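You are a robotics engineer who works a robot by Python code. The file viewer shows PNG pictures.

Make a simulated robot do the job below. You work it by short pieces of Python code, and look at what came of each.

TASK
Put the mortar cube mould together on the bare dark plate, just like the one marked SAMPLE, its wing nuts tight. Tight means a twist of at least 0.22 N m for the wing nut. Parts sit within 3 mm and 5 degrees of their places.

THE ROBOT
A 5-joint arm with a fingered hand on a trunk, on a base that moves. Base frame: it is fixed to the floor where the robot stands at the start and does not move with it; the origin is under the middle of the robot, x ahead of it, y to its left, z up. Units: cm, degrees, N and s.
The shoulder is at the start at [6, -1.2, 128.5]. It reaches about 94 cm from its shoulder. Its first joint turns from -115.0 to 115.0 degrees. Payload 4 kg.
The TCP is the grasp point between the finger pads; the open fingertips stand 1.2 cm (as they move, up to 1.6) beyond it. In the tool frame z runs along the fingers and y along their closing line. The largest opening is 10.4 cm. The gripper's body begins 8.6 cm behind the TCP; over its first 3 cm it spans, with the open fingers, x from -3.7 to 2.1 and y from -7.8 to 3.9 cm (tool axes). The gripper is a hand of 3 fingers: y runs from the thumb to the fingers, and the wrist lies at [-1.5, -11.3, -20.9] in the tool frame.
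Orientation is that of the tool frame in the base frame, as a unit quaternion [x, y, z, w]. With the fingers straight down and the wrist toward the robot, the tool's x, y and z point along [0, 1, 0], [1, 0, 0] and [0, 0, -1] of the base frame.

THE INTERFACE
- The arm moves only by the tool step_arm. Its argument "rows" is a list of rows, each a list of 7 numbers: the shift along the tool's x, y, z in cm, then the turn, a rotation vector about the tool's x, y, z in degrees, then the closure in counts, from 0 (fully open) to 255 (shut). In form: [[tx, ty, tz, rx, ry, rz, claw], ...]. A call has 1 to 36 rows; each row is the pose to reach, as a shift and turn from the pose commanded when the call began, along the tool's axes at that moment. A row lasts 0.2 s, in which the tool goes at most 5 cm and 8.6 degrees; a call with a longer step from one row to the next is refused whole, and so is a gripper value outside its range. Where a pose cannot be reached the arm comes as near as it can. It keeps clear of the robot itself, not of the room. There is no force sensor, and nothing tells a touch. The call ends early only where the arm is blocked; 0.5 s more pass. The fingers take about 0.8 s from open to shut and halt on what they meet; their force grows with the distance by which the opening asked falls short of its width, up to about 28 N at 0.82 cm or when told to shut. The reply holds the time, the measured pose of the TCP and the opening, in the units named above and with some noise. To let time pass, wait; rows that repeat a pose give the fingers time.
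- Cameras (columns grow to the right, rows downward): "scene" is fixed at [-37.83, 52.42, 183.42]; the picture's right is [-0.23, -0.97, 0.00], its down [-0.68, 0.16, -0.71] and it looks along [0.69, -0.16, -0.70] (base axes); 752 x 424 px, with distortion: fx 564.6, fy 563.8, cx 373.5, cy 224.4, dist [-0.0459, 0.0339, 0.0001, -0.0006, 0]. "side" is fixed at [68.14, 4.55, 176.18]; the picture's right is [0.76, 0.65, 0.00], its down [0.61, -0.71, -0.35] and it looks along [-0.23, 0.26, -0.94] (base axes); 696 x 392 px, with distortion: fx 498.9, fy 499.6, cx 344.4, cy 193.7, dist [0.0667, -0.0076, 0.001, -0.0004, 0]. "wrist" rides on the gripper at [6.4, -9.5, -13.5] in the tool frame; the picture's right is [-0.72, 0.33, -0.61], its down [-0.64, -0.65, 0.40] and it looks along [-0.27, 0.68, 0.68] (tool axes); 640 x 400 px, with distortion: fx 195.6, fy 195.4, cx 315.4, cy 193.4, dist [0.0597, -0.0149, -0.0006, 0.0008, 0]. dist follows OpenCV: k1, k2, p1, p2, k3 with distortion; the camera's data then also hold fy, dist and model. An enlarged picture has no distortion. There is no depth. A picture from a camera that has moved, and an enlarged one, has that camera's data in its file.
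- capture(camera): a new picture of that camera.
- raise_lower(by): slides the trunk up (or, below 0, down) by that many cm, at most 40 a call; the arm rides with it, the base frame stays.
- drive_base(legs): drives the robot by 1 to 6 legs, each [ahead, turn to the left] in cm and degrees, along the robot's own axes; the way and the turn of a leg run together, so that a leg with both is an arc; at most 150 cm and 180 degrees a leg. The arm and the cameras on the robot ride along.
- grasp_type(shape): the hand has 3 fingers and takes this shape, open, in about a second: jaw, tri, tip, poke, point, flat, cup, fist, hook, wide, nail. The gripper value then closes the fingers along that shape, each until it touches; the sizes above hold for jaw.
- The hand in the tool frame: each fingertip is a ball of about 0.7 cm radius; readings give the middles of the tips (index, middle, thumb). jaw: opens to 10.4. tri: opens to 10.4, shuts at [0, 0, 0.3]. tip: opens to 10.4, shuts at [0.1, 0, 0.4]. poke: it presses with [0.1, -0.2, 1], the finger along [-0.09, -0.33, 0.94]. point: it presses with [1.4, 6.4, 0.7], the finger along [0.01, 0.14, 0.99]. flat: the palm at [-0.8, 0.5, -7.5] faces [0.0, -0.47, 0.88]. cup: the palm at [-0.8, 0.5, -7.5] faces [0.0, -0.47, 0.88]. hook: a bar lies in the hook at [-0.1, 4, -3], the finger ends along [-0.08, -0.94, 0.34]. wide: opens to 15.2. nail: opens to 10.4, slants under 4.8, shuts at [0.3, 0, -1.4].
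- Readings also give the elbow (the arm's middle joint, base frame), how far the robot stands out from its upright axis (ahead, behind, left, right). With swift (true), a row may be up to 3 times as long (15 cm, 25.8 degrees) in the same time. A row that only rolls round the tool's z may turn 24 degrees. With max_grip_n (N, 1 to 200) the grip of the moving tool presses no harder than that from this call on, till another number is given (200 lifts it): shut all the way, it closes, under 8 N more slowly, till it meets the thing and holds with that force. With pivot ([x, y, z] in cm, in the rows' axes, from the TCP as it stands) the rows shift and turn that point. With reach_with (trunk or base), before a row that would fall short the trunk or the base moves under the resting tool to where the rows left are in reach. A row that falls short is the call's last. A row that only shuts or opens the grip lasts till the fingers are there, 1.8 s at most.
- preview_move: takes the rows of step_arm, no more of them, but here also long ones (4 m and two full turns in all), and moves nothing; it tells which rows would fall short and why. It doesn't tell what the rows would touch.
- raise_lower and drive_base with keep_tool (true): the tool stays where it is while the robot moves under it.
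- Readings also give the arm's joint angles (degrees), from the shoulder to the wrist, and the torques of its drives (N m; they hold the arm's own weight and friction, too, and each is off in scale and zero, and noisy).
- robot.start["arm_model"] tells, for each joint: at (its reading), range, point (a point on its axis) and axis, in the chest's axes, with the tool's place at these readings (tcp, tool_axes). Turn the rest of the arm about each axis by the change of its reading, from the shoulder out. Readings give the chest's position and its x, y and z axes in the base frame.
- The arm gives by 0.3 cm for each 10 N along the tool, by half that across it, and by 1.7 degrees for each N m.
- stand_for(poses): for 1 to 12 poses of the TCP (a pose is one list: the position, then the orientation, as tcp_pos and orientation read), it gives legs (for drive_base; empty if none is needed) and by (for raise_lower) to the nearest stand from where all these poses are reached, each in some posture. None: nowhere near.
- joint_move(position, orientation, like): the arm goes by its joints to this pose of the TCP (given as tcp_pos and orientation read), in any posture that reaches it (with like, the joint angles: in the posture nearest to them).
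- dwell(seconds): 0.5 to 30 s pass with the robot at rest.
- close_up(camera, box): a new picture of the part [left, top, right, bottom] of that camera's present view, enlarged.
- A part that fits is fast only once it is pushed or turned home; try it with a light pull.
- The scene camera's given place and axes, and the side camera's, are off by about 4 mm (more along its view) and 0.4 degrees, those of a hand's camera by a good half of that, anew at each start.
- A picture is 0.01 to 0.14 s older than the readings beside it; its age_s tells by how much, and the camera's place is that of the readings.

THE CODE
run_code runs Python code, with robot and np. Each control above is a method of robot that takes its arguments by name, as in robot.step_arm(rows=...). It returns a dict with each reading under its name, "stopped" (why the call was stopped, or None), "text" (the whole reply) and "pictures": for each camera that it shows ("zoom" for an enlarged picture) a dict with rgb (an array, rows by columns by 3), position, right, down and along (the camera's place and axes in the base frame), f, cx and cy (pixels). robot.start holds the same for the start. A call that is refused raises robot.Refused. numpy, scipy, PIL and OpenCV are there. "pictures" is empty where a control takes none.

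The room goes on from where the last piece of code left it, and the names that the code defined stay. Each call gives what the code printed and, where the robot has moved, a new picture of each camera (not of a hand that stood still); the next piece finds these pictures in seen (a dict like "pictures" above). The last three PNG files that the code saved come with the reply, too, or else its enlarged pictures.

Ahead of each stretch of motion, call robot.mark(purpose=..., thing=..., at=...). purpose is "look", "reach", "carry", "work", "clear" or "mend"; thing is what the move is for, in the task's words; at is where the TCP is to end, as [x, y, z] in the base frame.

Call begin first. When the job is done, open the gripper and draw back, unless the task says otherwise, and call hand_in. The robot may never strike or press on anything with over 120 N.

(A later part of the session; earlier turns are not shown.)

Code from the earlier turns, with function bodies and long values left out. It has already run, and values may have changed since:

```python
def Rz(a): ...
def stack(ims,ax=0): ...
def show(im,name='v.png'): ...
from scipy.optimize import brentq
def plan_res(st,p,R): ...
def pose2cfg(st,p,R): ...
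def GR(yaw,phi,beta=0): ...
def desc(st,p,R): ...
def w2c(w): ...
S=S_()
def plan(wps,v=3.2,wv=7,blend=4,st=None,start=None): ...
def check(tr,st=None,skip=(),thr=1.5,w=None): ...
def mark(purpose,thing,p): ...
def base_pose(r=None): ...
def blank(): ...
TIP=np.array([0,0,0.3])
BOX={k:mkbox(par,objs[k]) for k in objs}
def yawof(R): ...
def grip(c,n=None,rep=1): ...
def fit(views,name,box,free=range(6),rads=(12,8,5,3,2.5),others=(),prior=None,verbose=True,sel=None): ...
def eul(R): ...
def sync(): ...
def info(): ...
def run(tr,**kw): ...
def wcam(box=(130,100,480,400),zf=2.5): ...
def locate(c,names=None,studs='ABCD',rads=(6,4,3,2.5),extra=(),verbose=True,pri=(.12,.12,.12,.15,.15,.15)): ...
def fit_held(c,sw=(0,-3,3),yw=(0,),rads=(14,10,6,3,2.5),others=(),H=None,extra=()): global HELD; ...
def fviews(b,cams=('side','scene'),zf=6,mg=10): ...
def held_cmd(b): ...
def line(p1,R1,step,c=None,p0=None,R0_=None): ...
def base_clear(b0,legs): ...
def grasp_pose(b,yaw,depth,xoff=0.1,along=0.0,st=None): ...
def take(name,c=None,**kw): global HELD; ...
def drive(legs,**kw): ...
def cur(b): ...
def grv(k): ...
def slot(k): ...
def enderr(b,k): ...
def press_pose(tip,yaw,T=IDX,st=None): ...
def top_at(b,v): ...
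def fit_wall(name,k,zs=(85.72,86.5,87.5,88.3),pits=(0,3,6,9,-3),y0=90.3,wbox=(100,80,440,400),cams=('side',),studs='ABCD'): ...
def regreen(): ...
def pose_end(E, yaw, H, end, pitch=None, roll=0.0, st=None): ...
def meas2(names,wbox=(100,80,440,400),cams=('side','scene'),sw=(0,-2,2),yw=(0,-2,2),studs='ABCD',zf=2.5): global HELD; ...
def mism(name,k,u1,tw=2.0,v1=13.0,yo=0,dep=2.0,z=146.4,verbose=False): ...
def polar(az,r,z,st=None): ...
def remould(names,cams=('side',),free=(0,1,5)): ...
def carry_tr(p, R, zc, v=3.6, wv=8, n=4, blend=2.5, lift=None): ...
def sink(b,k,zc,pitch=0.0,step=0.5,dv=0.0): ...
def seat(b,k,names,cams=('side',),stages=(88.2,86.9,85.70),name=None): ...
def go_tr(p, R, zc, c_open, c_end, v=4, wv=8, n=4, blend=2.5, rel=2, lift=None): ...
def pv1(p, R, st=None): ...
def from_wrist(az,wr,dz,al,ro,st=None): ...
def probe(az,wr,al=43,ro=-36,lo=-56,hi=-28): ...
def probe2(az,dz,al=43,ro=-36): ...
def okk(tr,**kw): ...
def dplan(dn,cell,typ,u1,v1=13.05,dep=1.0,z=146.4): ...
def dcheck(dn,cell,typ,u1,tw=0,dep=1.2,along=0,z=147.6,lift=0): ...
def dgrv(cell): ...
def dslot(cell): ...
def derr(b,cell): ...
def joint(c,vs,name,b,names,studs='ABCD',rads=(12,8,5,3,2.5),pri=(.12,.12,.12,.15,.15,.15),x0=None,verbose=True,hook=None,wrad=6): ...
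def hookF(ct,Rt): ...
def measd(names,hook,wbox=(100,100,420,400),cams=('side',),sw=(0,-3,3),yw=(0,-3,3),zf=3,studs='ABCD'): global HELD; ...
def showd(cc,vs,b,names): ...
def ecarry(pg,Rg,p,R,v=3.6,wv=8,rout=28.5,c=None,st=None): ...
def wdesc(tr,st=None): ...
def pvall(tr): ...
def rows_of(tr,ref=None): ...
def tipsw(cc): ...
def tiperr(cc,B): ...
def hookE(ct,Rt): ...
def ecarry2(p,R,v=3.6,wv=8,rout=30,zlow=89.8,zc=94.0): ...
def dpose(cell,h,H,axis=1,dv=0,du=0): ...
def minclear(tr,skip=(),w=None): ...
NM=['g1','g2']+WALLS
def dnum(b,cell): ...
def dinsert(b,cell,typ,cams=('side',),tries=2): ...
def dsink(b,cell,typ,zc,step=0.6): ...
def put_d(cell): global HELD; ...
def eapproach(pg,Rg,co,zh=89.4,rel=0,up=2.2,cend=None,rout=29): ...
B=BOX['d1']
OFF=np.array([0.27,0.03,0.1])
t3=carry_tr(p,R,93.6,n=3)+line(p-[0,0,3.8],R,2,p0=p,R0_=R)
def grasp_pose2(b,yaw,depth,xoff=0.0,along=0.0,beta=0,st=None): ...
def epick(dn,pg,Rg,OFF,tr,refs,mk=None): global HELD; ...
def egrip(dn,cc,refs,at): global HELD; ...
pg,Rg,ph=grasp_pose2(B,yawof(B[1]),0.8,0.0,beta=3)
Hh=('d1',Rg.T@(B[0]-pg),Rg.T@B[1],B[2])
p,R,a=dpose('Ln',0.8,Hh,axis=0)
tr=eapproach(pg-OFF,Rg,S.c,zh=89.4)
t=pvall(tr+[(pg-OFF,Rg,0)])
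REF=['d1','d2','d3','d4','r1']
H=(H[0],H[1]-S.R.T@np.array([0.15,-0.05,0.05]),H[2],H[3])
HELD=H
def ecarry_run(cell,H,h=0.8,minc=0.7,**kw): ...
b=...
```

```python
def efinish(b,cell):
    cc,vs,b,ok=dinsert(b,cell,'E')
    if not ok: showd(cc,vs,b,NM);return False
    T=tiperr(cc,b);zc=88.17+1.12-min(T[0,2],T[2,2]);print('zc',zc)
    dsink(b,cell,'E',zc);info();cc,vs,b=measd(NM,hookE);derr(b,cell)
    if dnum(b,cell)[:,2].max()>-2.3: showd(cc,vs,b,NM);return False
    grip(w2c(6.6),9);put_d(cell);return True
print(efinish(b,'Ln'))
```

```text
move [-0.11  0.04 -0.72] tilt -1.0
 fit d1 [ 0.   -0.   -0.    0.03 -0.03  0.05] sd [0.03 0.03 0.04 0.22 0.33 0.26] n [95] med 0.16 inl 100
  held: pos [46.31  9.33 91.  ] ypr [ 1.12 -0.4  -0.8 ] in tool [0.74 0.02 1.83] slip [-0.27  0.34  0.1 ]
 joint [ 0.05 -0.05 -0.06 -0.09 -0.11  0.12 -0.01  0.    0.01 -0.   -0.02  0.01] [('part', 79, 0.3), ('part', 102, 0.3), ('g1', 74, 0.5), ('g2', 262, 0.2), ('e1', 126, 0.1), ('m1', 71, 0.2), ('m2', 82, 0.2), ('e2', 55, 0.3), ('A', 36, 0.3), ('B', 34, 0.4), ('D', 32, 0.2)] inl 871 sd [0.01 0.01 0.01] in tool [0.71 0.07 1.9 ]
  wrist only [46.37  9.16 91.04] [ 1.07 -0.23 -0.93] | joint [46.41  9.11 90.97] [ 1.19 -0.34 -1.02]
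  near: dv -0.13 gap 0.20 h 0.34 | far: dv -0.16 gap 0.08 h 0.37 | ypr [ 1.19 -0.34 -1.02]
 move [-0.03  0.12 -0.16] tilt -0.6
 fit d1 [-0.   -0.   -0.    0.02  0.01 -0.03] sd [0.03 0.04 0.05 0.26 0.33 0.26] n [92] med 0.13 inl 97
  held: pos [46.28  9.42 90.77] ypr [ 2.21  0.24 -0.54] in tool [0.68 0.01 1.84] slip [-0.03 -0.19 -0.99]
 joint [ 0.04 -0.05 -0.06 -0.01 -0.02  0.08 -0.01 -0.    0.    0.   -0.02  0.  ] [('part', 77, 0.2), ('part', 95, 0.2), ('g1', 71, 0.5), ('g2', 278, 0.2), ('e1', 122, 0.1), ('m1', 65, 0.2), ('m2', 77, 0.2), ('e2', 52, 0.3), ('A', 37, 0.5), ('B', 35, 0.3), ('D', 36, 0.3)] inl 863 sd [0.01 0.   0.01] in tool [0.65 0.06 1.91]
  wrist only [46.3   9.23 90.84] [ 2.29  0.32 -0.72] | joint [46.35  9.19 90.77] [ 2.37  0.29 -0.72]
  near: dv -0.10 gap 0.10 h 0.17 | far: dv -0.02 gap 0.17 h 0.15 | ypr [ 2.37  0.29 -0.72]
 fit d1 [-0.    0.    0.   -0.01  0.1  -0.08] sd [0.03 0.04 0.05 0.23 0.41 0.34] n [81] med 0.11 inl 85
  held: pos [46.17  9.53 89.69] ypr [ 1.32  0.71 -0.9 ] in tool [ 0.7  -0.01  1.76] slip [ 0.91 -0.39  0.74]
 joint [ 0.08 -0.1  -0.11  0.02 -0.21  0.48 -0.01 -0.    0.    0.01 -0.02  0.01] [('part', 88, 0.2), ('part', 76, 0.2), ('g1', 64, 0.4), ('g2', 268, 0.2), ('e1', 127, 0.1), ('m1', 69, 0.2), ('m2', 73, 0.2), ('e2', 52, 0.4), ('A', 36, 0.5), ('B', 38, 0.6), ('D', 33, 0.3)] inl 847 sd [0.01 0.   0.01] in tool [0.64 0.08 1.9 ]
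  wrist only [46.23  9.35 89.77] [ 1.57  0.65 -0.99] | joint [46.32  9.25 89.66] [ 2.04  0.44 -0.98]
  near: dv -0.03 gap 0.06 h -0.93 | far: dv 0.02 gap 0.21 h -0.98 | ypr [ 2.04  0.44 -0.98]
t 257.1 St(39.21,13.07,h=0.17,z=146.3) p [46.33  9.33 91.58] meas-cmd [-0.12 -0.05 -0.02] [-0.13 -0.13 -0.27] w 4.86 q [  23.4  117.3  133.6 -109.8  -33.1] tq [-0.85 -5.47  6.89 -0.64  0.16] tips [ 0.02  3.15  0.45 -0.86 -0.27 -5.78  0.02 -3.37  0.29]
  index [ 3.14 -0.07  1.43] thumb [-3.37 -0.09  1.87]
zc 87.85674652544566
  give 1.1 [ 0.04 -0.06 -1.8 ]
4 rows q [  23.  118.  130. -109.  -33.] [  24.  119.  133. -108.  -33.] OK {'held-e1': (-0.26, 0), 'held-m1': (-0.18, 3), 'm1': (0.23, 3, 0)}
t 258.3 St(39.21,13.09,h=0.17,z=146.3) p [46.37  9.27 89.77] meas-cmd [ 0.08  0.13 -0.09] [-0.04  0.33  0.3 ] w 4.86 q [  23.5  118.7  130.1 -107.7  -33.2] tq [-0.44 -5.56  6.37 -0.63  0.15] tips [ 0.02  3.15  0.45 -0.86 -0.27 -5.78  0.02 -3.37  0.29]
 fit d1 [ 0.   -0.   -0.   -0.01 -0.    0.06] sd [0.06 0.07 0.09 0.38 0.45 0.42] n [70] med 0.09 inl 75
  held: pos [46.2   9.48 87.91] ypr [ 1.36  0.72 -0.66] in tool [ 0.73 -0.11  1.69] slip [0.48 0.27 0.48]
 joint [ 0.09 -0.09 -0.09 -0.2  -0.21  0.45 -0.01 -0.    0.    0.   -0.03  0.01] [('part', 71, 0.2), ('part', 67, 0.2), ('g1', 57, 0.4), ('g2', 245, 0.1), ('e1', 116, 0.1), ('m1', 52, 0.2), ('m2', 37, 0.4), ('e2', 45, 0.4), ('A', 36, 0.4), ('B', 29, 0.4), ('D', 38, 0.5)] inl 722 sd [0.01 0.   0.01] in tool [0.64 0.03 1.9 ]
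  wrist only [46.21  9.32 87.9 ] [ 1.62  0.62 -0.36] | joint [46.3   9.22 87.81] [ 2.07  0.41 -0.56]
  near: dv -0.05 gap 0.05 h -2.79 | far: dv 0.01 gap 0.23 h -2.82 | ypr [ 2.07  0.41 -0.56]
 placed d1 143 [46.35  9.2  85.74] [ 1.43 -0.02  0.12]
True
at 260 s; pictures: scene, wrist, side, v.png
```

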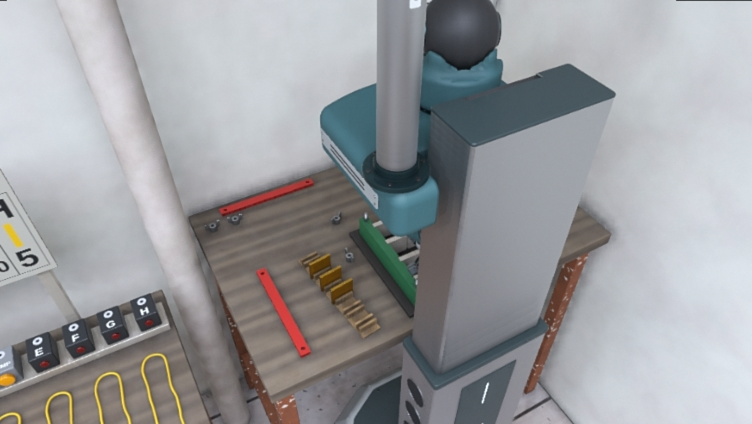

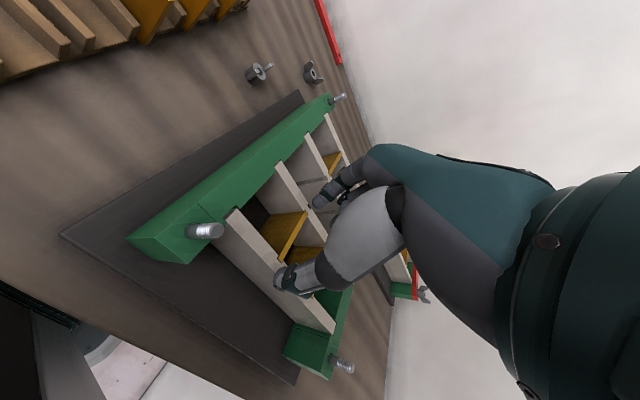

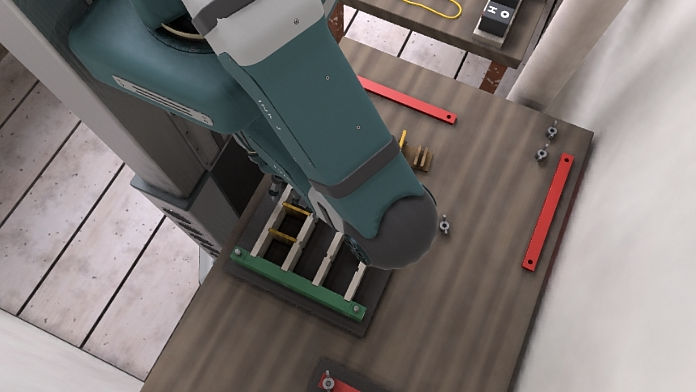

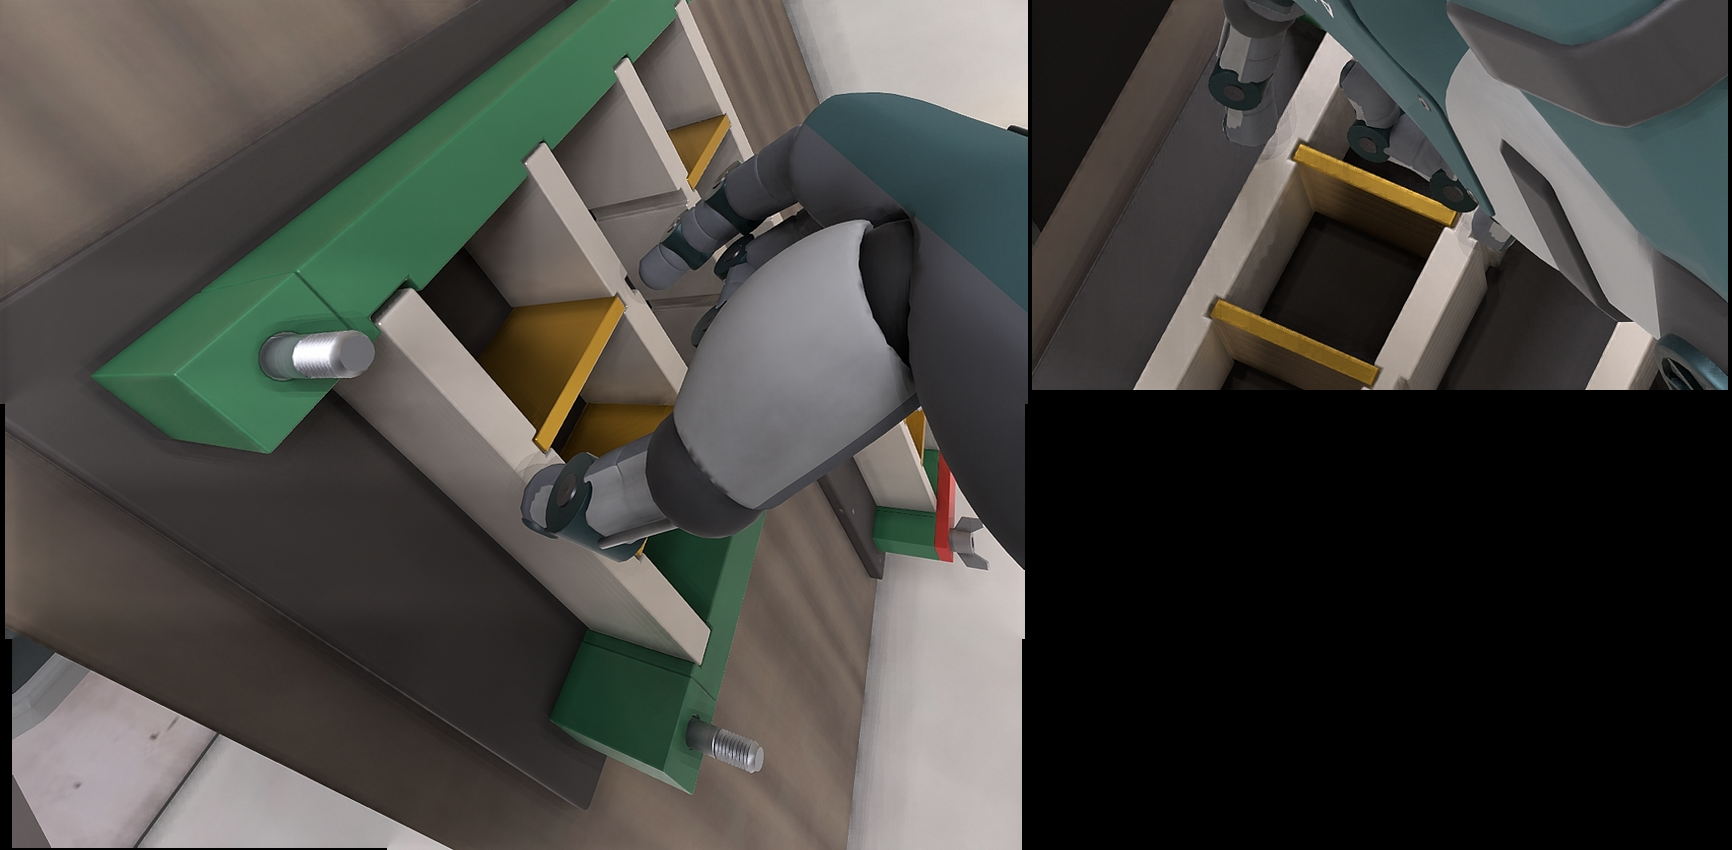

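```python
mark('clear','brass divider',S.p+[0,0,2.8])
du=44.2-S.st.J[0];print(du,base_clear(base_pose(),[[du,0]]))
run(line(S.p+[0,0,2.8],S.R,1.5))
mark('reach','brass divider',BOX['d2'][0]+[0,0,2])
drive([[du,0]]);info()
c=wcam((60,60,440,400),2.5);cc=locate(c,names=NM,rads=(25,18,12,8,5,3,2.5),pri=(.3,.3,.2,.2,.2,.2))
show(remould(NM+['d5','d0','d1']))
for dn,cell in(('d2','Lm'),('d3','Rf'),('d2','Rf')):
  for beta in(0,3):
    B=BOX[dn];pg,Rg,ph=grasp_pose2(B,yawof(B[1]),0.8,0.0,beta=beta);Hh=(dn,Rg.T@(B[0]-pg),Rg.T@B[1],B[2]);p,R,a=dpose(cell,0.8,Hh,axis=0)
    print(dn,cell,beta,'phi %.0f tilt %.1f'%(ph,a),desc(S.st,pg,Rg),'|',desc(S.st,p,R))
```

```text
4.993559839344478 (array([38.01, 12.99,  0.2 ]), np.float64(1.5932247398767316), np.float64(1.6838831914213301))
base [38.38 12.83 -0.1 ]
 sync: meas-cmd [ 0.1  -0.07  0.08] [ 0.04  0.09 -0.05] planres -0.16
St(44.35,13.07,h=0.05,z=146.3) planres -0.05
t 261.7 St(44.35,13.07,h=0.05,z=146.3) p [51.32  9.38 92.49] meas-cmd [ 0.1  -0.07  0.08] [ 0.04  0.09 -0.05] w 6.9 q [  23.6  116.7  135.2 -111.1  -33.1] tq [-0.07 -5.89  6.73 -0.57  0.07] tips [ 0.03  4.02  0.4  -0.97 -0.43 -4.72  0.04 -4.08  0.28]
 locate [ 0.2   0.08  0.15 -0.01  0.01  0.1 ] {'g1': (55, 0.3), 'g2': (207, 0.2), 'e1': (74, 0.3), 'm1': (89, 0.2), 'm2': (130, 0.1), 'e2': (80, 0.2), 'A': (43, 0.4), 'B': (30, 0.4)} tcp-cmd [ 0.04 -0.04  0.09] [-0.1   0.17 -0.06]
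  g1 [52.67 -2.78 85.72] [-179.92    0.      0.  ] inl 187
  g2 [52.53 15.7  85.72] [-0.08 -0.08 -0.12] inl 58
  e1 [43.25  6.37 85.72] [90.24  0.    0.  ] inl 105
  m1 [49.5   6.5  85.72] [-89.71   0.     0.  ] inl 122
  m2 [55.68  6.47 85.72] [-89.57   0.     0.  ] inl 106
  e2 [61.88  6.48 85.72] [-89.68   0.     0.  ] inl 61
  d5 [46.4   3.66 85.72] [1.56 0.   0.  ] inl 77
  d0 [58.73  9.28 85.72] [0.14 0.   0.  ] inl 62
  d1 [46.43  9.2  85.72] [1.44 0.   0.  ] inl 80
d2 Lm 0 phi 19 tilt 1.4 al 41 ro -30 q [-74. 109. 124. -94. -30.] wrist [ 45.6  17.4 107.3] wrad 4.5 err 0.00 | al 41 ro -28 q [  23.  115.  136. -112.  -28.] wrist [ 41.3  14.4 113.7] wrad -3.4 err 0.00
d2 Lm 3 phi 18 tilt 1.3 al 38 ro -30 q [-74. 107. 125. -90. -30.] wrist [ 46.   18.6 108. ] wrad 5.7 err 0.00 | al 37 ro -28 q [  23.  112.  138. -108.  -28.] wrist [ 42.3  13.9 114.4] wrad -2.2 err 0.00
d3 Rf 0 phi 29 tilt 3.6 al 46 ro -43 q [-64. 110. 121. -98. -43.] wrist [ 46.5  17.6 106. ] wrad 5.0 err 0.00 | al 44 ro -39 q [  30.  104.  135. -103.  -39.] wrist [ 47.4  11.3 112.8] wrad 3.6 err 0.00
d3 Rf 3 phi 27 tilt 3.3 al 42 ro -43 q [-64. 108. 123. -93. -43.] wrist [ 47.1  18.7 106.9] wrad 6.2 err 0.00 | al 41 ro -39 q [ 30. 101. 136. -98. -39.] wrist [ 48.5  10.7 113.6] wrad 4.7 err 0.00
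d2 Rf 0 phi 19 tilt -5.0 al 41 ro -30 q [-74. 109. 124. -94. -30.] wrist [ 45.6  17.4 107.3] wrad 4.5 err 0.00 | al 43 ro -37 q [  29.  104.  135. -102.  -37.] wrist [ 47.4  11.4 113. ] wrad 3.5 err 0.00
d2 Rf 3 phi 18 tilt -4.6 al 38 ro -30 q [-74. 107. 125. -90. -30.] wrist [ 46.   18.6 108. ] wrad 5.7 err 0.00 | al 40 ro -37 q [ 29. 101. 136. -97. -37.] wrist [ 48.5  10.8 113.8] wrad 4.8 err 0.00
at 262 s; pictures: scene, wrist, side, v.png
```

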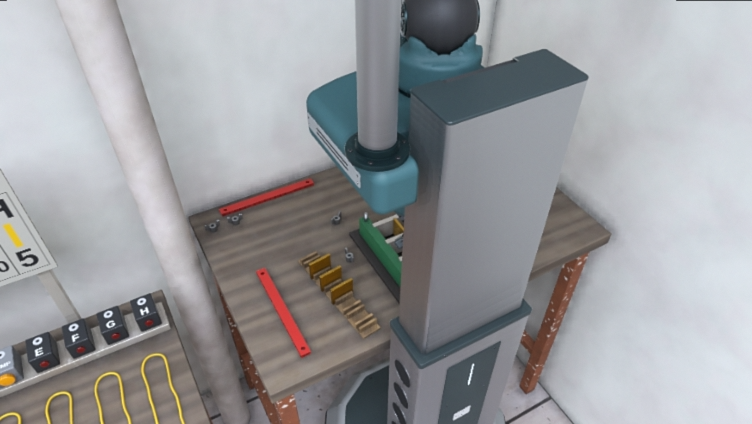

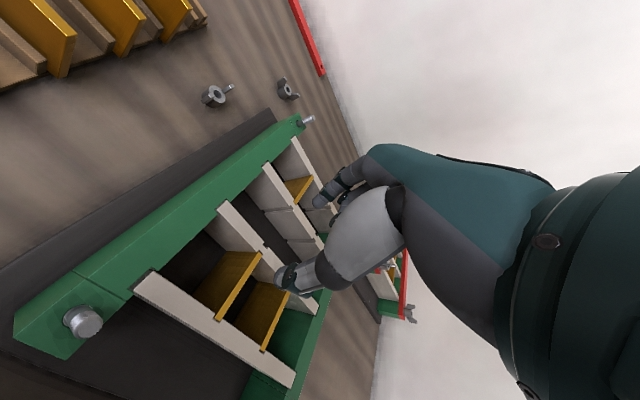

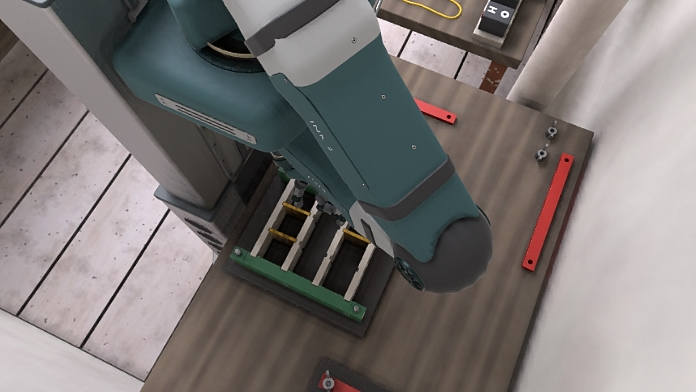

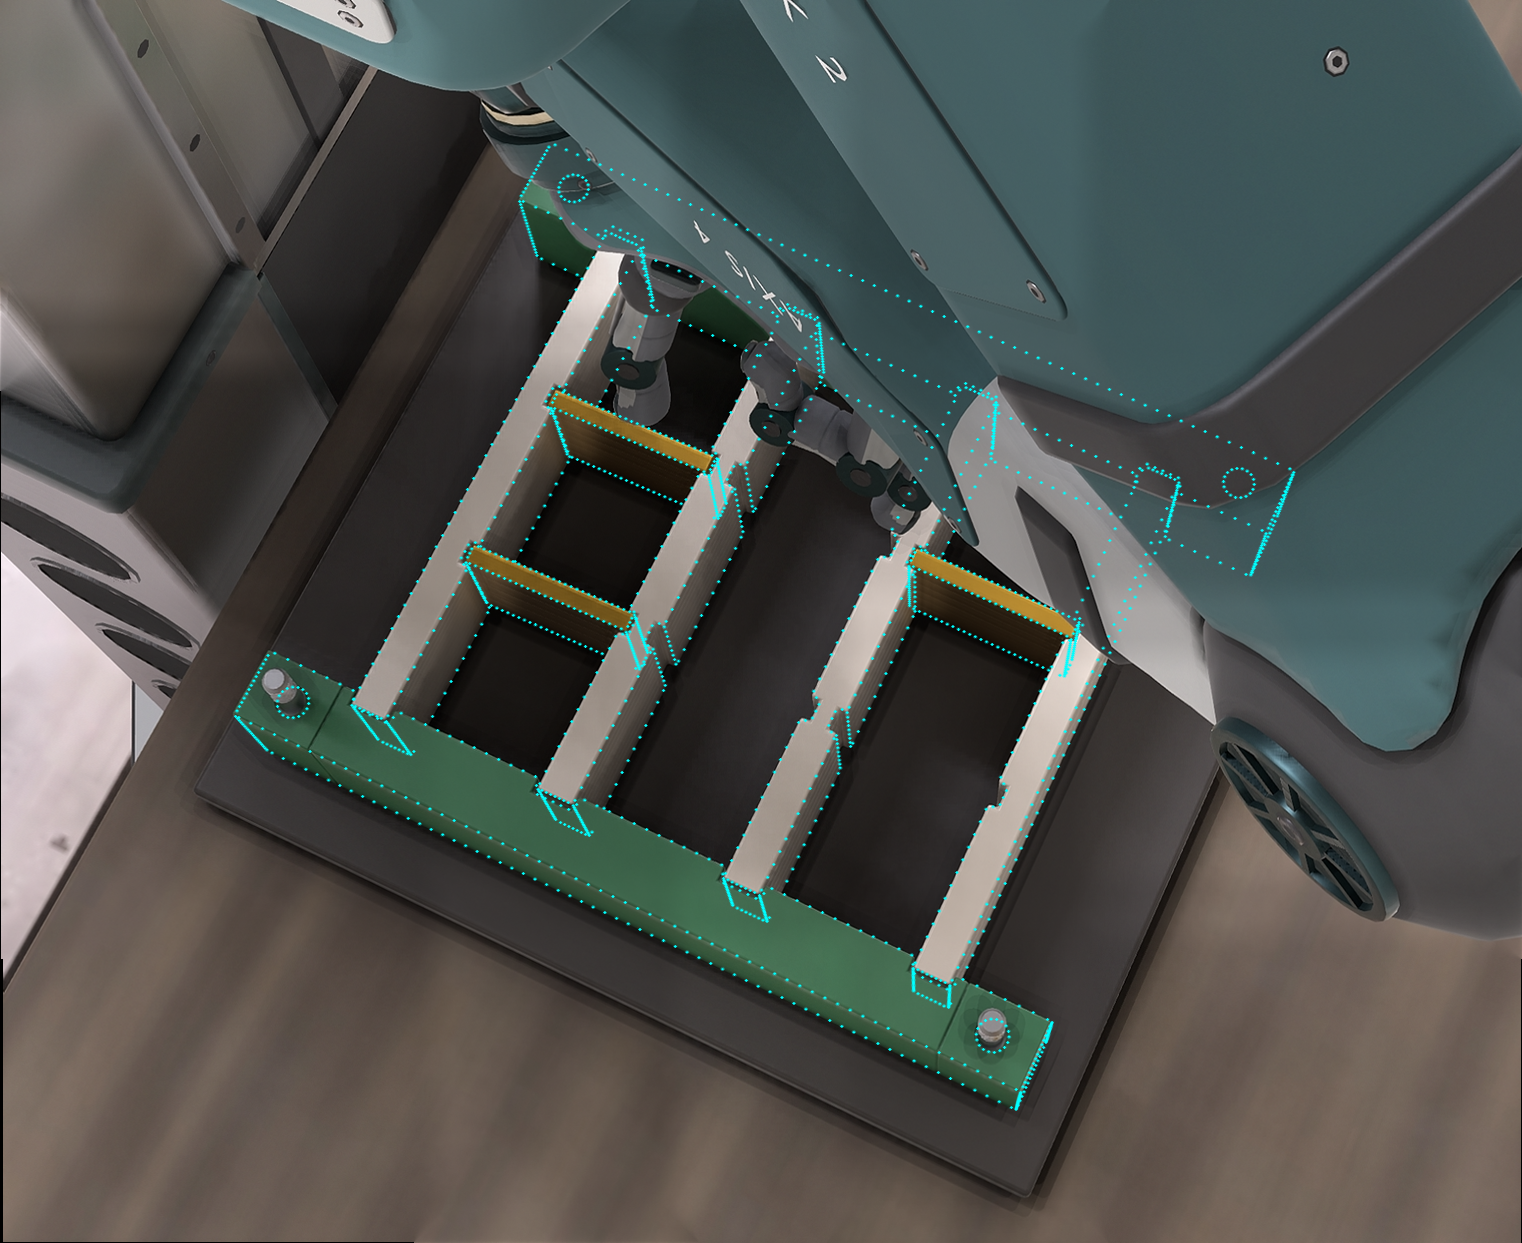

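```python
B=BOX['d2'];pg,Rg,ph=grasp_pose2(B,yawof(B[1]),0.8,-0.03,beta=1.5);OFF=np.array([0.15,-0.05,0.08])
tr=eapproach(pg-OFF,Rg,S.c,zh=89.4,up=0.05);t=pvall(tr+[(pg-OFF,Rg,0)]);cl=minclear(tr);print(cl,t);wdesc(tr)
REF=['d2','d3','d4','r1']
if t.startswith('every') and min(v[0] for k,v in cl.items() if k!='column')>0.7:
    o=epick('d2',pg,Rg,OFF,tr,REF);remould(NM+['d5','d0','d1'])
    if o and np.abs(o[1][[0,2],1]).max()<0.14: b=egrip('d2',o[0],REF,[52.6,9.3,89.6])
```

```text
{'column': (1.1, 0, 41), 'd4': (1.82, 11, 22), 'd3': (1.57, 13, 22), 'd2': (0.94, 15, 22)} every row is in reach
11 az 51 wr 15.4 dz -34.7 | 12 az 58 wr 16.3 dz -35.5 | 13 az 66 wr 15.7 dz -35.9 | 14 az 73 wr 14.1 dz -36.1 | 15 az 80 wr 12.4 dz -36.3 | 16 az 78 wr 8.7 dz -36.3 | 17 az 75 wr 6.0 dz -36.3 | 18 az 74 wr 5.1 dz -36.3 | 
 locate [ 0.09  0.33  0.   -0.09  0.06  0.07] {'d2': (89, 0.2), 'd3': (24, 0.3), 'd4': (9, 0.1), 'r1': (106, 0.2)} tcp-cmd [ 0.19 -0.06 -0.04] [ 0.02 -0.2  -0.07]
 locate [ 0.1   0.31 -0.14  0.08 -0.04  0.1 ] {'d2': (98, 0.3), 'd3': (7, 0.1), 'd4': (4, 0.1), 'r1': (70, 0.4)} tcp-cmd [ 0.27 -0.01  0.12] [ 0.07 -0.15  0.02]
  index [ 3.93 -0.11  1.61] thumb [-3.92 -0.09  1.96]
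t 266.8 St(44.23,13.15,h=0.22,z=146.5) p [49.47 29.46 87.11] meas-cmd [-0.02  0.02  0.03] [ 0.02 -0.07 -0.04] w 6.75 q [-73.5 108.4 124.3 -92.3 -30.2] tq [-0.82 -7.49  5.13 -0.79  0.16] tips [ 0.03  3.89  0.41 -0.97 -0.43 -4.72  0.01 -3.97  0.25]
  g1 [52.67 -2.78 85.72] [-179.92    0.      0.  ] inl 174
  g2 [52.56 15.71 85.72] [ 0.07 -0.08 -0.12] inl 146
  e1 [43.25  6.36 85.72] [90.28  0.    0.  ] inl 143
  m1 [49.51  6.49 85.72] [-89.73   0.     0.  ] inl 145
  m2 [55.68  6.47 85.72] [-89.62   0.     0.  ] inl 154
  e2 [61.88  6.49 85.72] [-89.72   0.     0.  ] inl 96
  d5 [46.41  3.66 85.72] [1.54 0.   0.  ] inl 77
  d0 [58.84  9.28 85.72] [0.12 0.   0.  ] inl 74
  d1 [46.43  9.2  85.72] [1.43 0.   0.  ] inl 76
every row is in reach
t 268.9 St(44.23,13.16,h=0.22,z=146.5) p [49.47 29.46 88.91] meas-cmd [-0.01 -0.07  0.03] [0.01 0.04 0.06] w 5.02 q [-73.7 106.2 127.8 -93.6 -30.1] tq [-0.53 -7.93  4.87 -0.87  0.13] tips [ 0.12  3.23  0.42 -0.88 -0.36 -5.8   0.07 -3.32  0.32]
 fit d2 [-0.01 -0.01  0.02 -0.05 -0.1  -0.08] sd [0.05 0.04 0.07 0.54 0.37 0.45] n [92] med 0.13 inl 93
  held: pos [49.14 29.4  87.  ] ypr [95.8   1.93  1.26] in tool [ 0.85 -0.04  1.78] slip [2.41 1.27 0.74]
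 joint [-0.16  0.33  0.53  0.73  0.14  2.    0.97 -1.6  -0.07  3.66  1.77  1.2 ] [('part', 60, 0.2), ('part', 59, 0.4), ('part', 67, 0.3), ('d3', 17, 0.7), ('d4', 13, 0.4), ('r1', 55, 0.5)] inl 226 sd [0.01 0.01 0.02] in tool [0.79 0.17 1.97]
[48.98 29.73 87.53] [97.8   1.19  1.31]
  index [ 3.16 -0.21  1.48] thumb [-3.36  0.07  2.02]
at 269 s; pictures: scene, wrist, side
```

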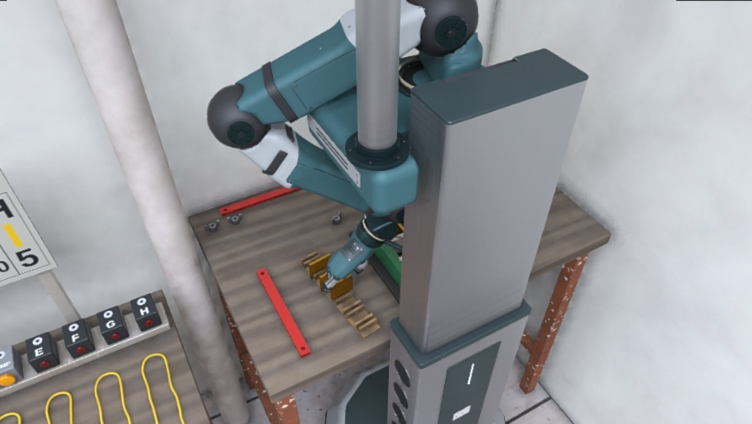

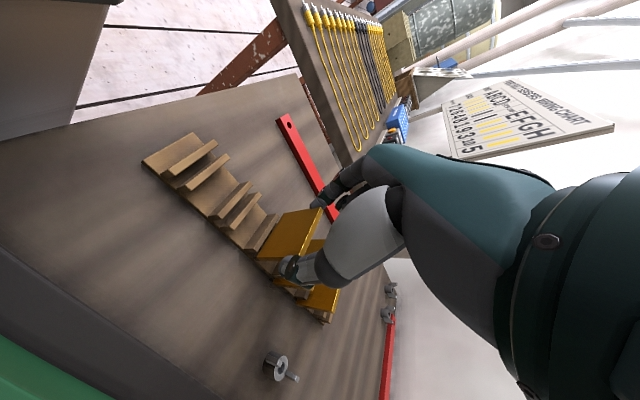

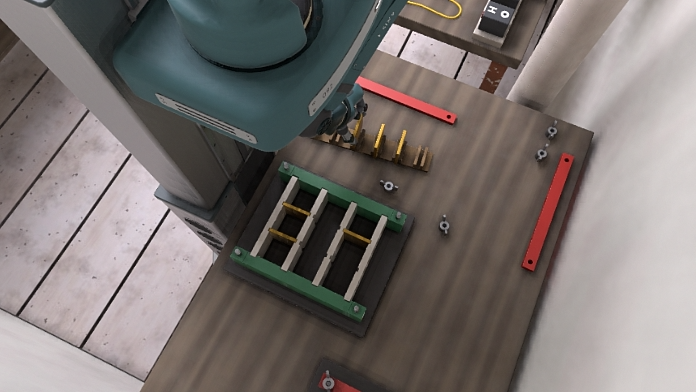

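```python
H=('d2',Rg.T@(B[0]-pg-[0,0,0.12]),Rg.T@B[1],B[2]);HELD=H;print(H[1])
if ecarry_run('Lm',H):
    info();cc,vs,b=measd(NM,hookE,wbox=(100,100,420,400));derr(b,'Lm');showd(cc,vs,b,NM)
```

```text
[0.6  0.05 1.97]
tilt 1.1 al 39 ro -29 q [  23.  114.  137. -110.  -29.] wrist [ 41.8  14.2 114.2] wrad -2.6 err 0.00
{'held-rack': (0.46, 0), 'held-g2': (1.41, 54), 'held-m2': (0.79, 68), 'held-m1': (0.79, 68), 'held-d0': (1.15, 68), 'held-d1': (1.06, 68)}
20 every row is in reach
t 273.4 St(44.23,13.16,h=0.22,z=146.5) p [52.59  9.26 93.47] meas-cmd [-0.02  0.    0.17] [-0.18  0.17  0.1 ] w 4.99 q [  23.1  113.6  137.3 -109.9  -28.9] tq [ 0.05 -5.91  6.39 -0.75  0.1 ] tips [ 0.12  3.23  0.42 -0.88 -0.36 -5.8   0.07 -3.32  0.32]
 fit d2 [ 0.   -0.   -0.    0.01 -0.03  0.04] sd [0.03 0.04 0.05 0.23 0.35 0.26] n [98] med 0.15 inl 104
  held: pos [52.52  9.41 91.64] ypr [-0.01  0.04  0.65] in tool [0.69 0.09 1.94] slip [-0.17 -0.33 -0.1 ]
 joint [ 0.04 -0.04 -0.04 -0.17  0.24 -0.06 -0.   -0.01  0.    0.01 -0.01  0.01] [('part', 75, 0.4), ('part', 90, 0.3), ('g1', 60, 0.1), ('g2', 184, 0.1), ('e1', 81, 0.7), ('m1', 135, 0.1), ('m2', 70, 0.1), ('e2', 70, 0.1), ('B', 35, 0.2)] inl 749 sd [0.01 0.01 0.01] in tool [0.67 0.13 1.98]
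  wrist only [52.54  9.27 91.59] [ 0.02 -0.04  0.57] | joint [52.58  9.23 91.55] [-0.04  0.2   0.4 ]
  near: dv -0.04 gap 0.09 h 0.94 | far: dv -0.02 gap 0.10 h 0.92 | ypr [-0.04  0.2   0.4 ]
at 273 s; pictures: scene, wrist, side, v.png
```

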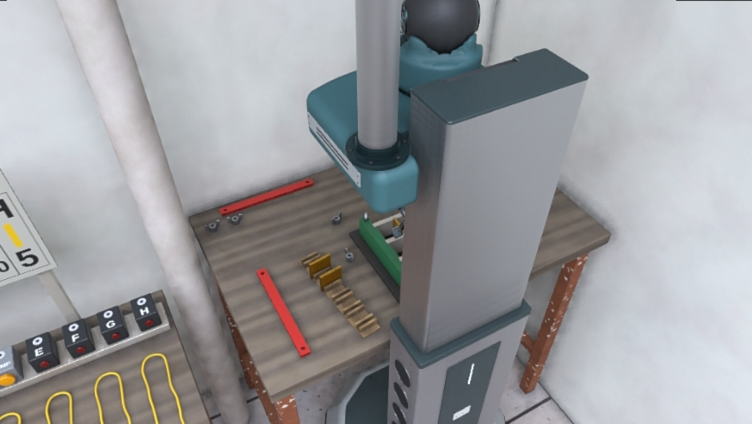

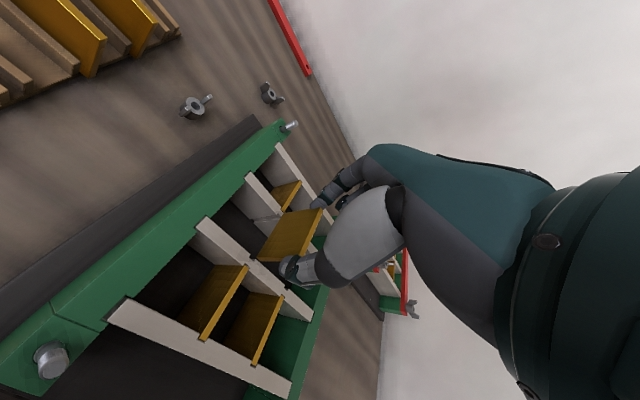

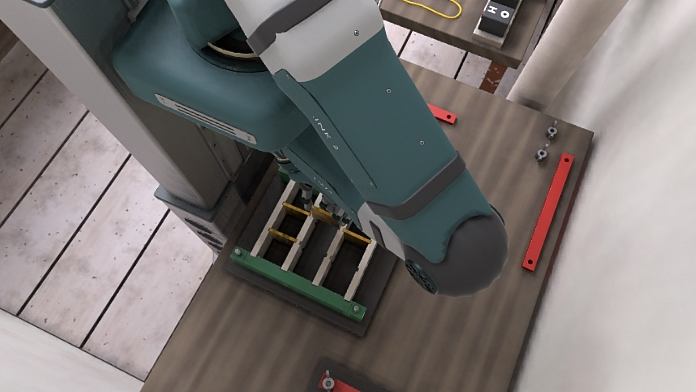

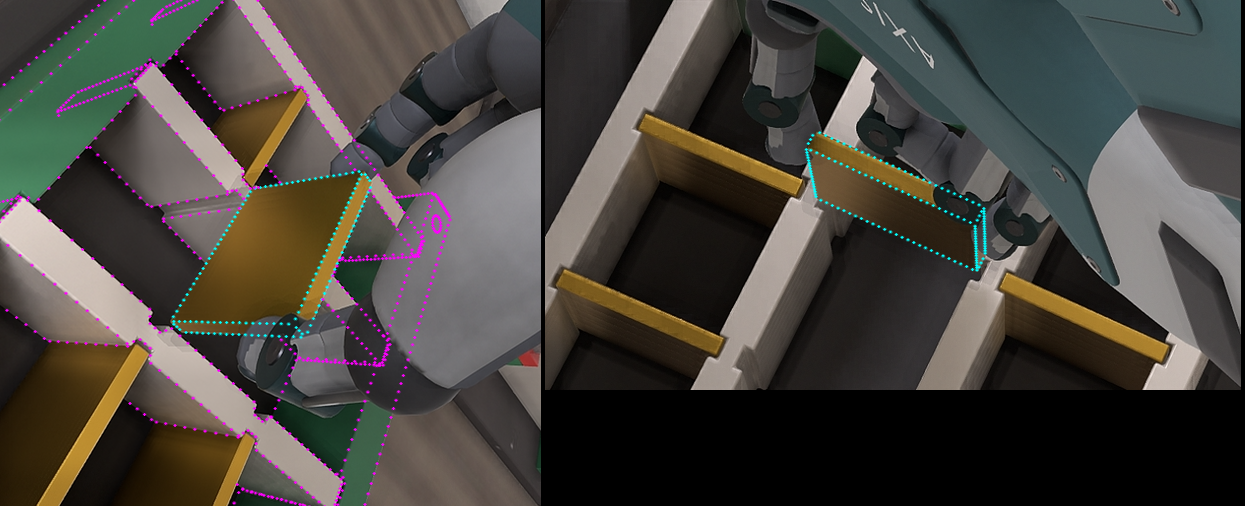

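```python
def dinsert(b,cell,typ,cams=('side',),tries=2):
    hook=hookE if typ=='E' else hookF;ax=0 if typ=='E' else 1;e=dnum(b,cell);cc=vs=None
    if not(np.abs(e[:,0]).max()<0.06 and e[:,1].min()>0.04):
        for k in range(tries):
            H=held_cmd(b);p,R,a=dpose(cell,0.3 if k==0 else 0.2,H,axis=ax);print(' move',p-S.p,'tilt %.1f'%a)
            run(line(p,R,0.35));cc,vs,b=measd(NM,hook,cams=cams);derr(b,cell);e=dnum(b,cell)
            if np.abs(e[:,0]).max()<0.13 and e[:,1].min()>-0.03: break
        else: print('NOT ALIGNED');return cc,vs,b,False
    p1=S.p+[0.7*(e[1,1]-e[0,1])/2,-0.7*e[:,0].mean(),-0.05];dz=e[:,2].max()+0.9
    run([(p1,S.R,S.c)]+line(p1-[0,0,dz],S.R,0.3,p0=p1));cc,vs,b=measd(NM,hook,cams=cams);derr(b,cell);e=dnum(b,cell);info()
    return cc,vs,b,e[:,2].max()<-0.5
print(efinish(b,'Lm'))
```

```text
fit d2 [-0.    0.    0.01 -0.02 -0.02  0.03] sd [0.04 0.05 0.06 0.26 0.38 0.32] n [85] med 0.11 inl 90
  held: pos [52.53  9.43 89.58] ypr [-0.23  0.49  0.59] in tool [0.7  0.09 1.91] slip [0.4  0.12 0.06]
 joint [ 0.05 -0.06 -0.07 -0.16  0.11  0.12 -0.   -0.01  0.01  0.02  0.    0.01] [('part', 66, 0.3), ('part', 70, 0.2), ('g1', 44, 0.1), ('g2', 199, 0.1), ('e1', 72, 0.6), ('m1', 127, 0.1), ('m2', 72, 0.1), ('e2', 57, 0.2), ('B', 40, 0.3)] inl 703 sd [0.01 0.01 0.01] in tool [0.67 0.14 1.98]
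  wrist only [52.57  9.29 89.71] [-0.27  0.52  0.59] | joint [52.63  9.23 89.64] [-0.15  0.63  0.43]
  near: dv -0.04 gap 0.12 h -0.95 | far: dv -0.03 gap 0.08 h -1.01 | ypr [-0.15  0.63  0.43]
t 275.3 St(44.23,13.15,h=0.22,z=146.5) p [52.59  9.28 91.58] meas-cmd [-0.07 -0.05  0.04] [-0.26  0.04  0.07] w 4.99 q [  23.   115.4  133.5 -108.   -28.9] tq [-0.41 -6.37  6.8  -0.78  0.12] tips [ 0.12  3.23  0.42 -0.88 -0.36 -5.8   0.07 -3.32  0.32]
  index [ 3.12 -0.03  1.6 ] thumb [-3.43 -0.05  1.82]
zc 87.69218000509224
  give -0.4 [-0.07  0.06 -1.94]
4 rows q [  23.  116.  130. -108.  -28.] [  23.  118.  133. -107.  -28.] OK {'held-m2': (-0.3, 0), 'held-m1': (-0.18, 3), 'm2': (0.19, 3, 0), 'd0': (0.49, 3, 0)}
t 276.4 St(44.23,13.15,h=0.22,z=146.5) p [52.52  9.34 89.63] meas-cmd [ 0.02 -0.17 -0.06] [-0.25  0.19  0.25] w 4.95 q [  22.9  117.5  129.7 -106.7  -28.8] tq [-0.43 -6.47  6.77 -0.84  0.2 ] tips [ 0.12  3.23  0.42 -0.88 -0.36 -5.8   0.07 -3.32  0.32]
 fit d2 [ 0.01 -0.    0.   -0.13  0.1  -0.02] sd [0.05 0.08 0.1  0.42 0.52 0.45] n [72] med 0.17 inl 76
  held: pos [52.5   9.25 87.68] ypr [-2.25  2.33  1.01] in tool [0.68 0.13 2.02] slip [2.73 0.71 1.29]
 joint [-0.02 -0.06 -0.04 -0.56 -2.24  2.34 -0.    0.   -0.   -0.01 -0.01  0.  ] [('part', 66, 0.2), ('part', 50, 0.2), ('g1', 39, 0.1), ('g2', 182, 0.1), ('e1', 60, 0.7), ('m1', 107, 0.1), ('m2', 39, 0.6), ('e2', 43, 0.2), ('B', 40, 0.4)] inl 566 sd [0.02 0.01 0.01] in tool [0.67 0.04 1.99]
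  wrist only [52.59  9.31 87.83] [-2.14  2.34  0.8 ] | joint [52.57  9.24 87.79] [0.19 0.09 0.28]
  near: dv -0.04 gap 0.08 h -2.82 | far: dv -0.00 gap 0.11 h -2.83 | ypr [0.19 0.09 0.28]
 placed d2 140 [52.49  9.27 85.74] [-0.29 -0.09  0.2 ]
True
at 278 s; pictures: scene, wrist, side, v.png
```

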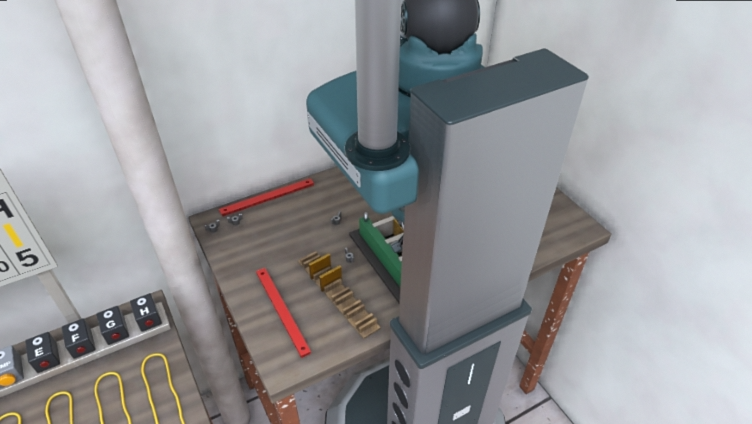

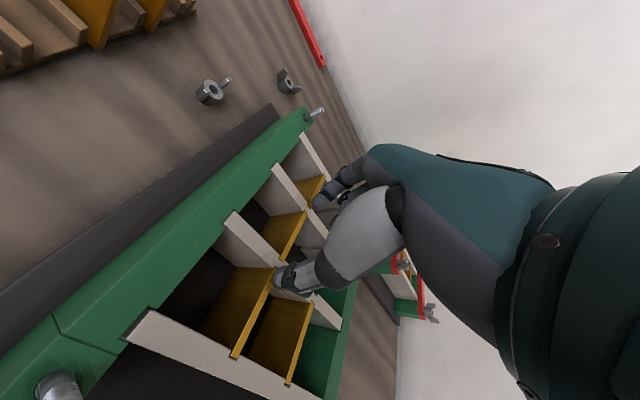

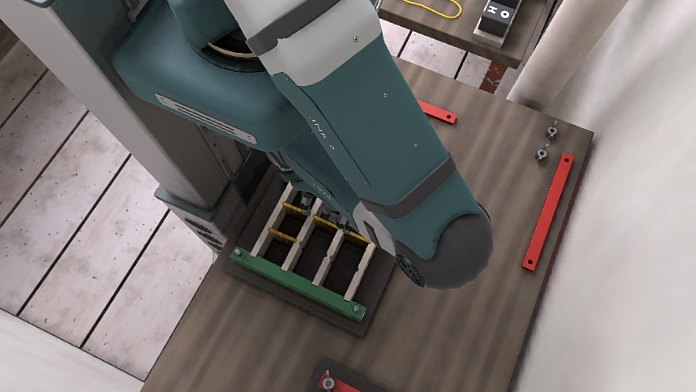

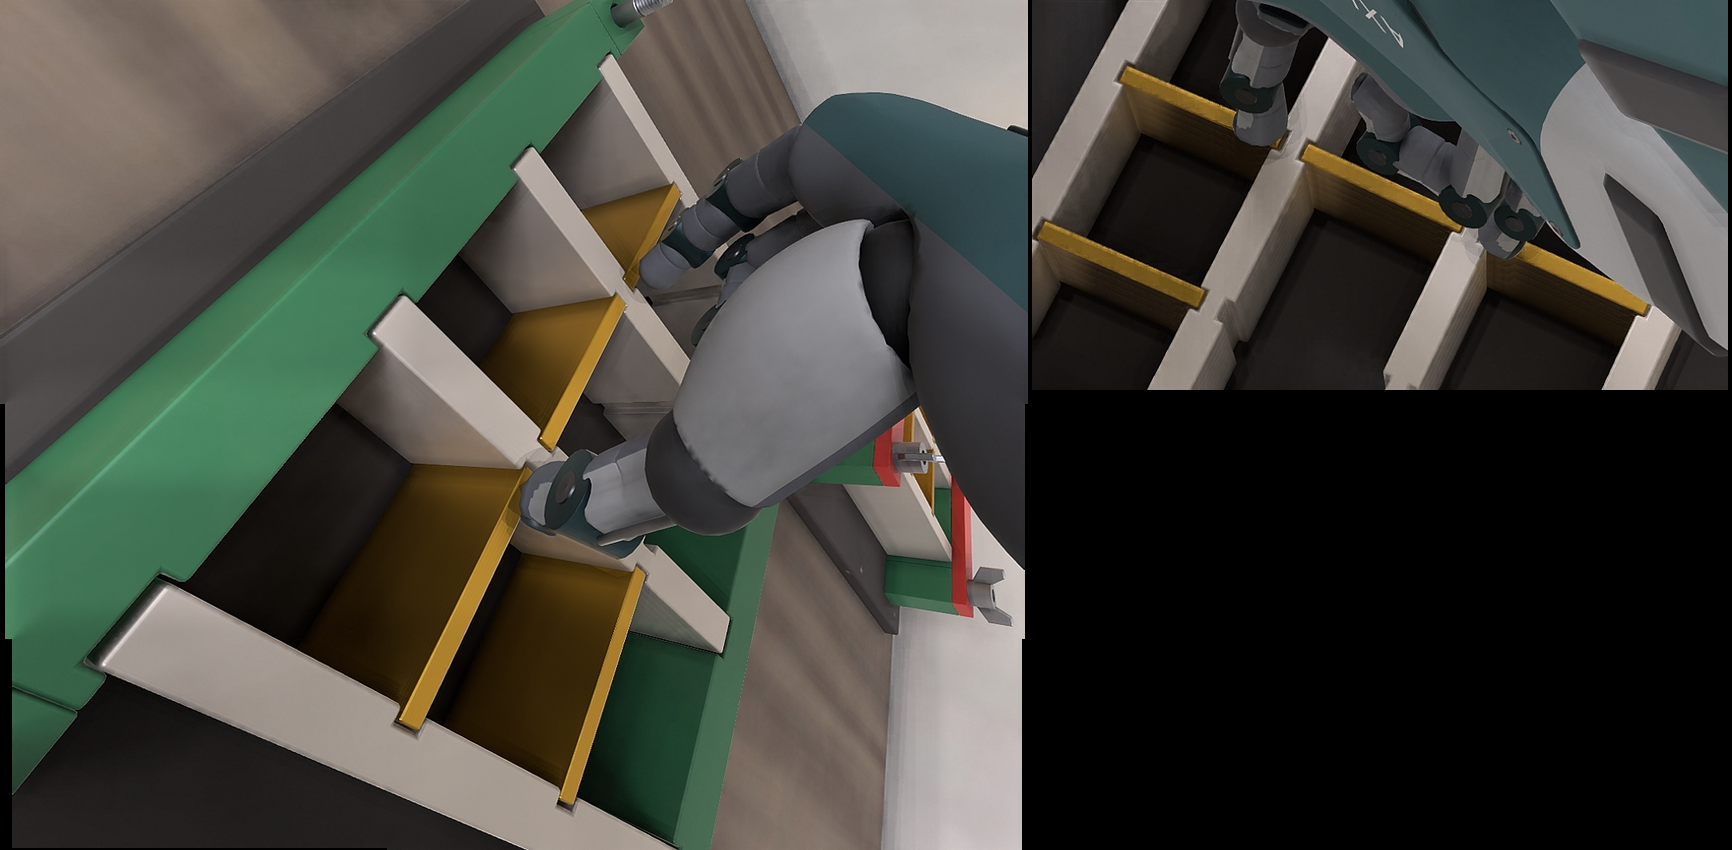

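```python
B=BOX['d3'];OFF=np.array([0.25,-0.03,0.08])
for beta in(0,-2):
    pg,Rg,ph=grasp_pose2(B,yawof(B[1]),0.8,-0.03,beta=beta);print(beta,ph,desc(S.st,pg,Rg))
    for zh in(89.3,88.9):
        tr=eapproach(pg-OFF,Rg,S.c,zh=zh,up=2.4,rout=28);t=pvall(tr+[(pg-OFF,Rg,0)]);cl=minclear(tr);print(zh,cl,t)
    Hh=('d3',Rg.T@(B[0]-pg),Rg.T@B[1],B[2]);p,R,a=dpose('Rf',0.8,Hh,axis=0);print(a,desc(S.st,p,R))
wdesc(tr);blank()
```

```text
0 29.92472811121789 al 46 ro -44 q [-63. 111. 121. -98. -44.] wrist [ 46.4  17.6 105.9] wrad 4.9 err 0.00
89.3 {'m2': (1.18, 0, 0), 'm1': (1.56, 0, 22), 'd0': (1.17, 0, 0), 'd1': (1.52, 0, 22), 'd2': (1.53, 0, 0), 'd4': (1.27, 13, 22), 'd3': (0.74, 15, 22)} would fall short: row 17, 18 ( first bad: 17 (row 17: the arm would meet the robot's body; short by 0.4 cm and 0.0 degrees; another pos
88.9 {'m2': (1.18, 0, 0), 'm1': (1.56, 0, 22), 'd0': (1.17, 0, 0), 'd1': (1.52, 0, 22), 'd2': (1.53, 0, 0), 'd4': (1.18, 13, 22), 'd3': (0.34, 15, 22)} would fall short: row 18 (row  first bad: 18 (row 18: the arm would meet the robot's body; short by 0.9 cm and 1.0 degrees; another pos
3.9106273551414015 al 44 ro -39 q [  30.  104.  134. -103.  -39.] wrist [ 47.4  11.3 112.8] wrad 3.7 err 0.00
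-2 31.225872642587756 al 49 ro -44 q [ -63.  113.  120. -101.  -44.] wrist [ 46.1  16.9 105.3] wrad 4.1 err 0.00
89.3 {'m2': (1.18, 0, 0), 'm1': (1.56, 0, 22), 'd0': (1.17, 0, 0), 'd1': (1.52, 0, 22), 'd2': (1.53, 0, 0), 'd4': (1.12, 13, 22), 'd3': (0.6, 15, 22)} would fall short: row 18 (row  first bad: 18 (row 18: the arm would meet the robot's body; short by 1.1 cm and 1.0 degrees; another pos
88.9 {'m2': (1.18, 0, 0), 'm1': (1.56, 0, 22), 'd0': (1.17, 0, 0), 'd1': (1.52, 0, 22), 'd2': (1.53, 0, 0), 'd4': (1.03, 13, 22), 'd3': (0.2, 15, 22)} would fall short: row 18 (row  first bad: 18 (row 18: the arm would meet the robot's body; short by 0.5 cm and 1.0 degrees; another pos
4.151739977671822 al 46 ro -39 q [  30.  106.  133. -106.  -39.] wrist [ 46.8  11.7 112.2] wrad 2.9 err 0.00
12 az 49 wr 10.5 dz -36.8 | 13 az 57 wr 11.7 dz -37.6 | 14 az 65 wr 12.2 dz -38.5 | 15 az 72 wr 10.9 dz -39.2 | 16 az 69 wr 7.3 dz -39.3 | 17 az 66 wr 4.8 dz -39.3 | 18 az 64 wr 4.0 dz -39.3 |
at 278 s; pictures: scene, wrist, side
```

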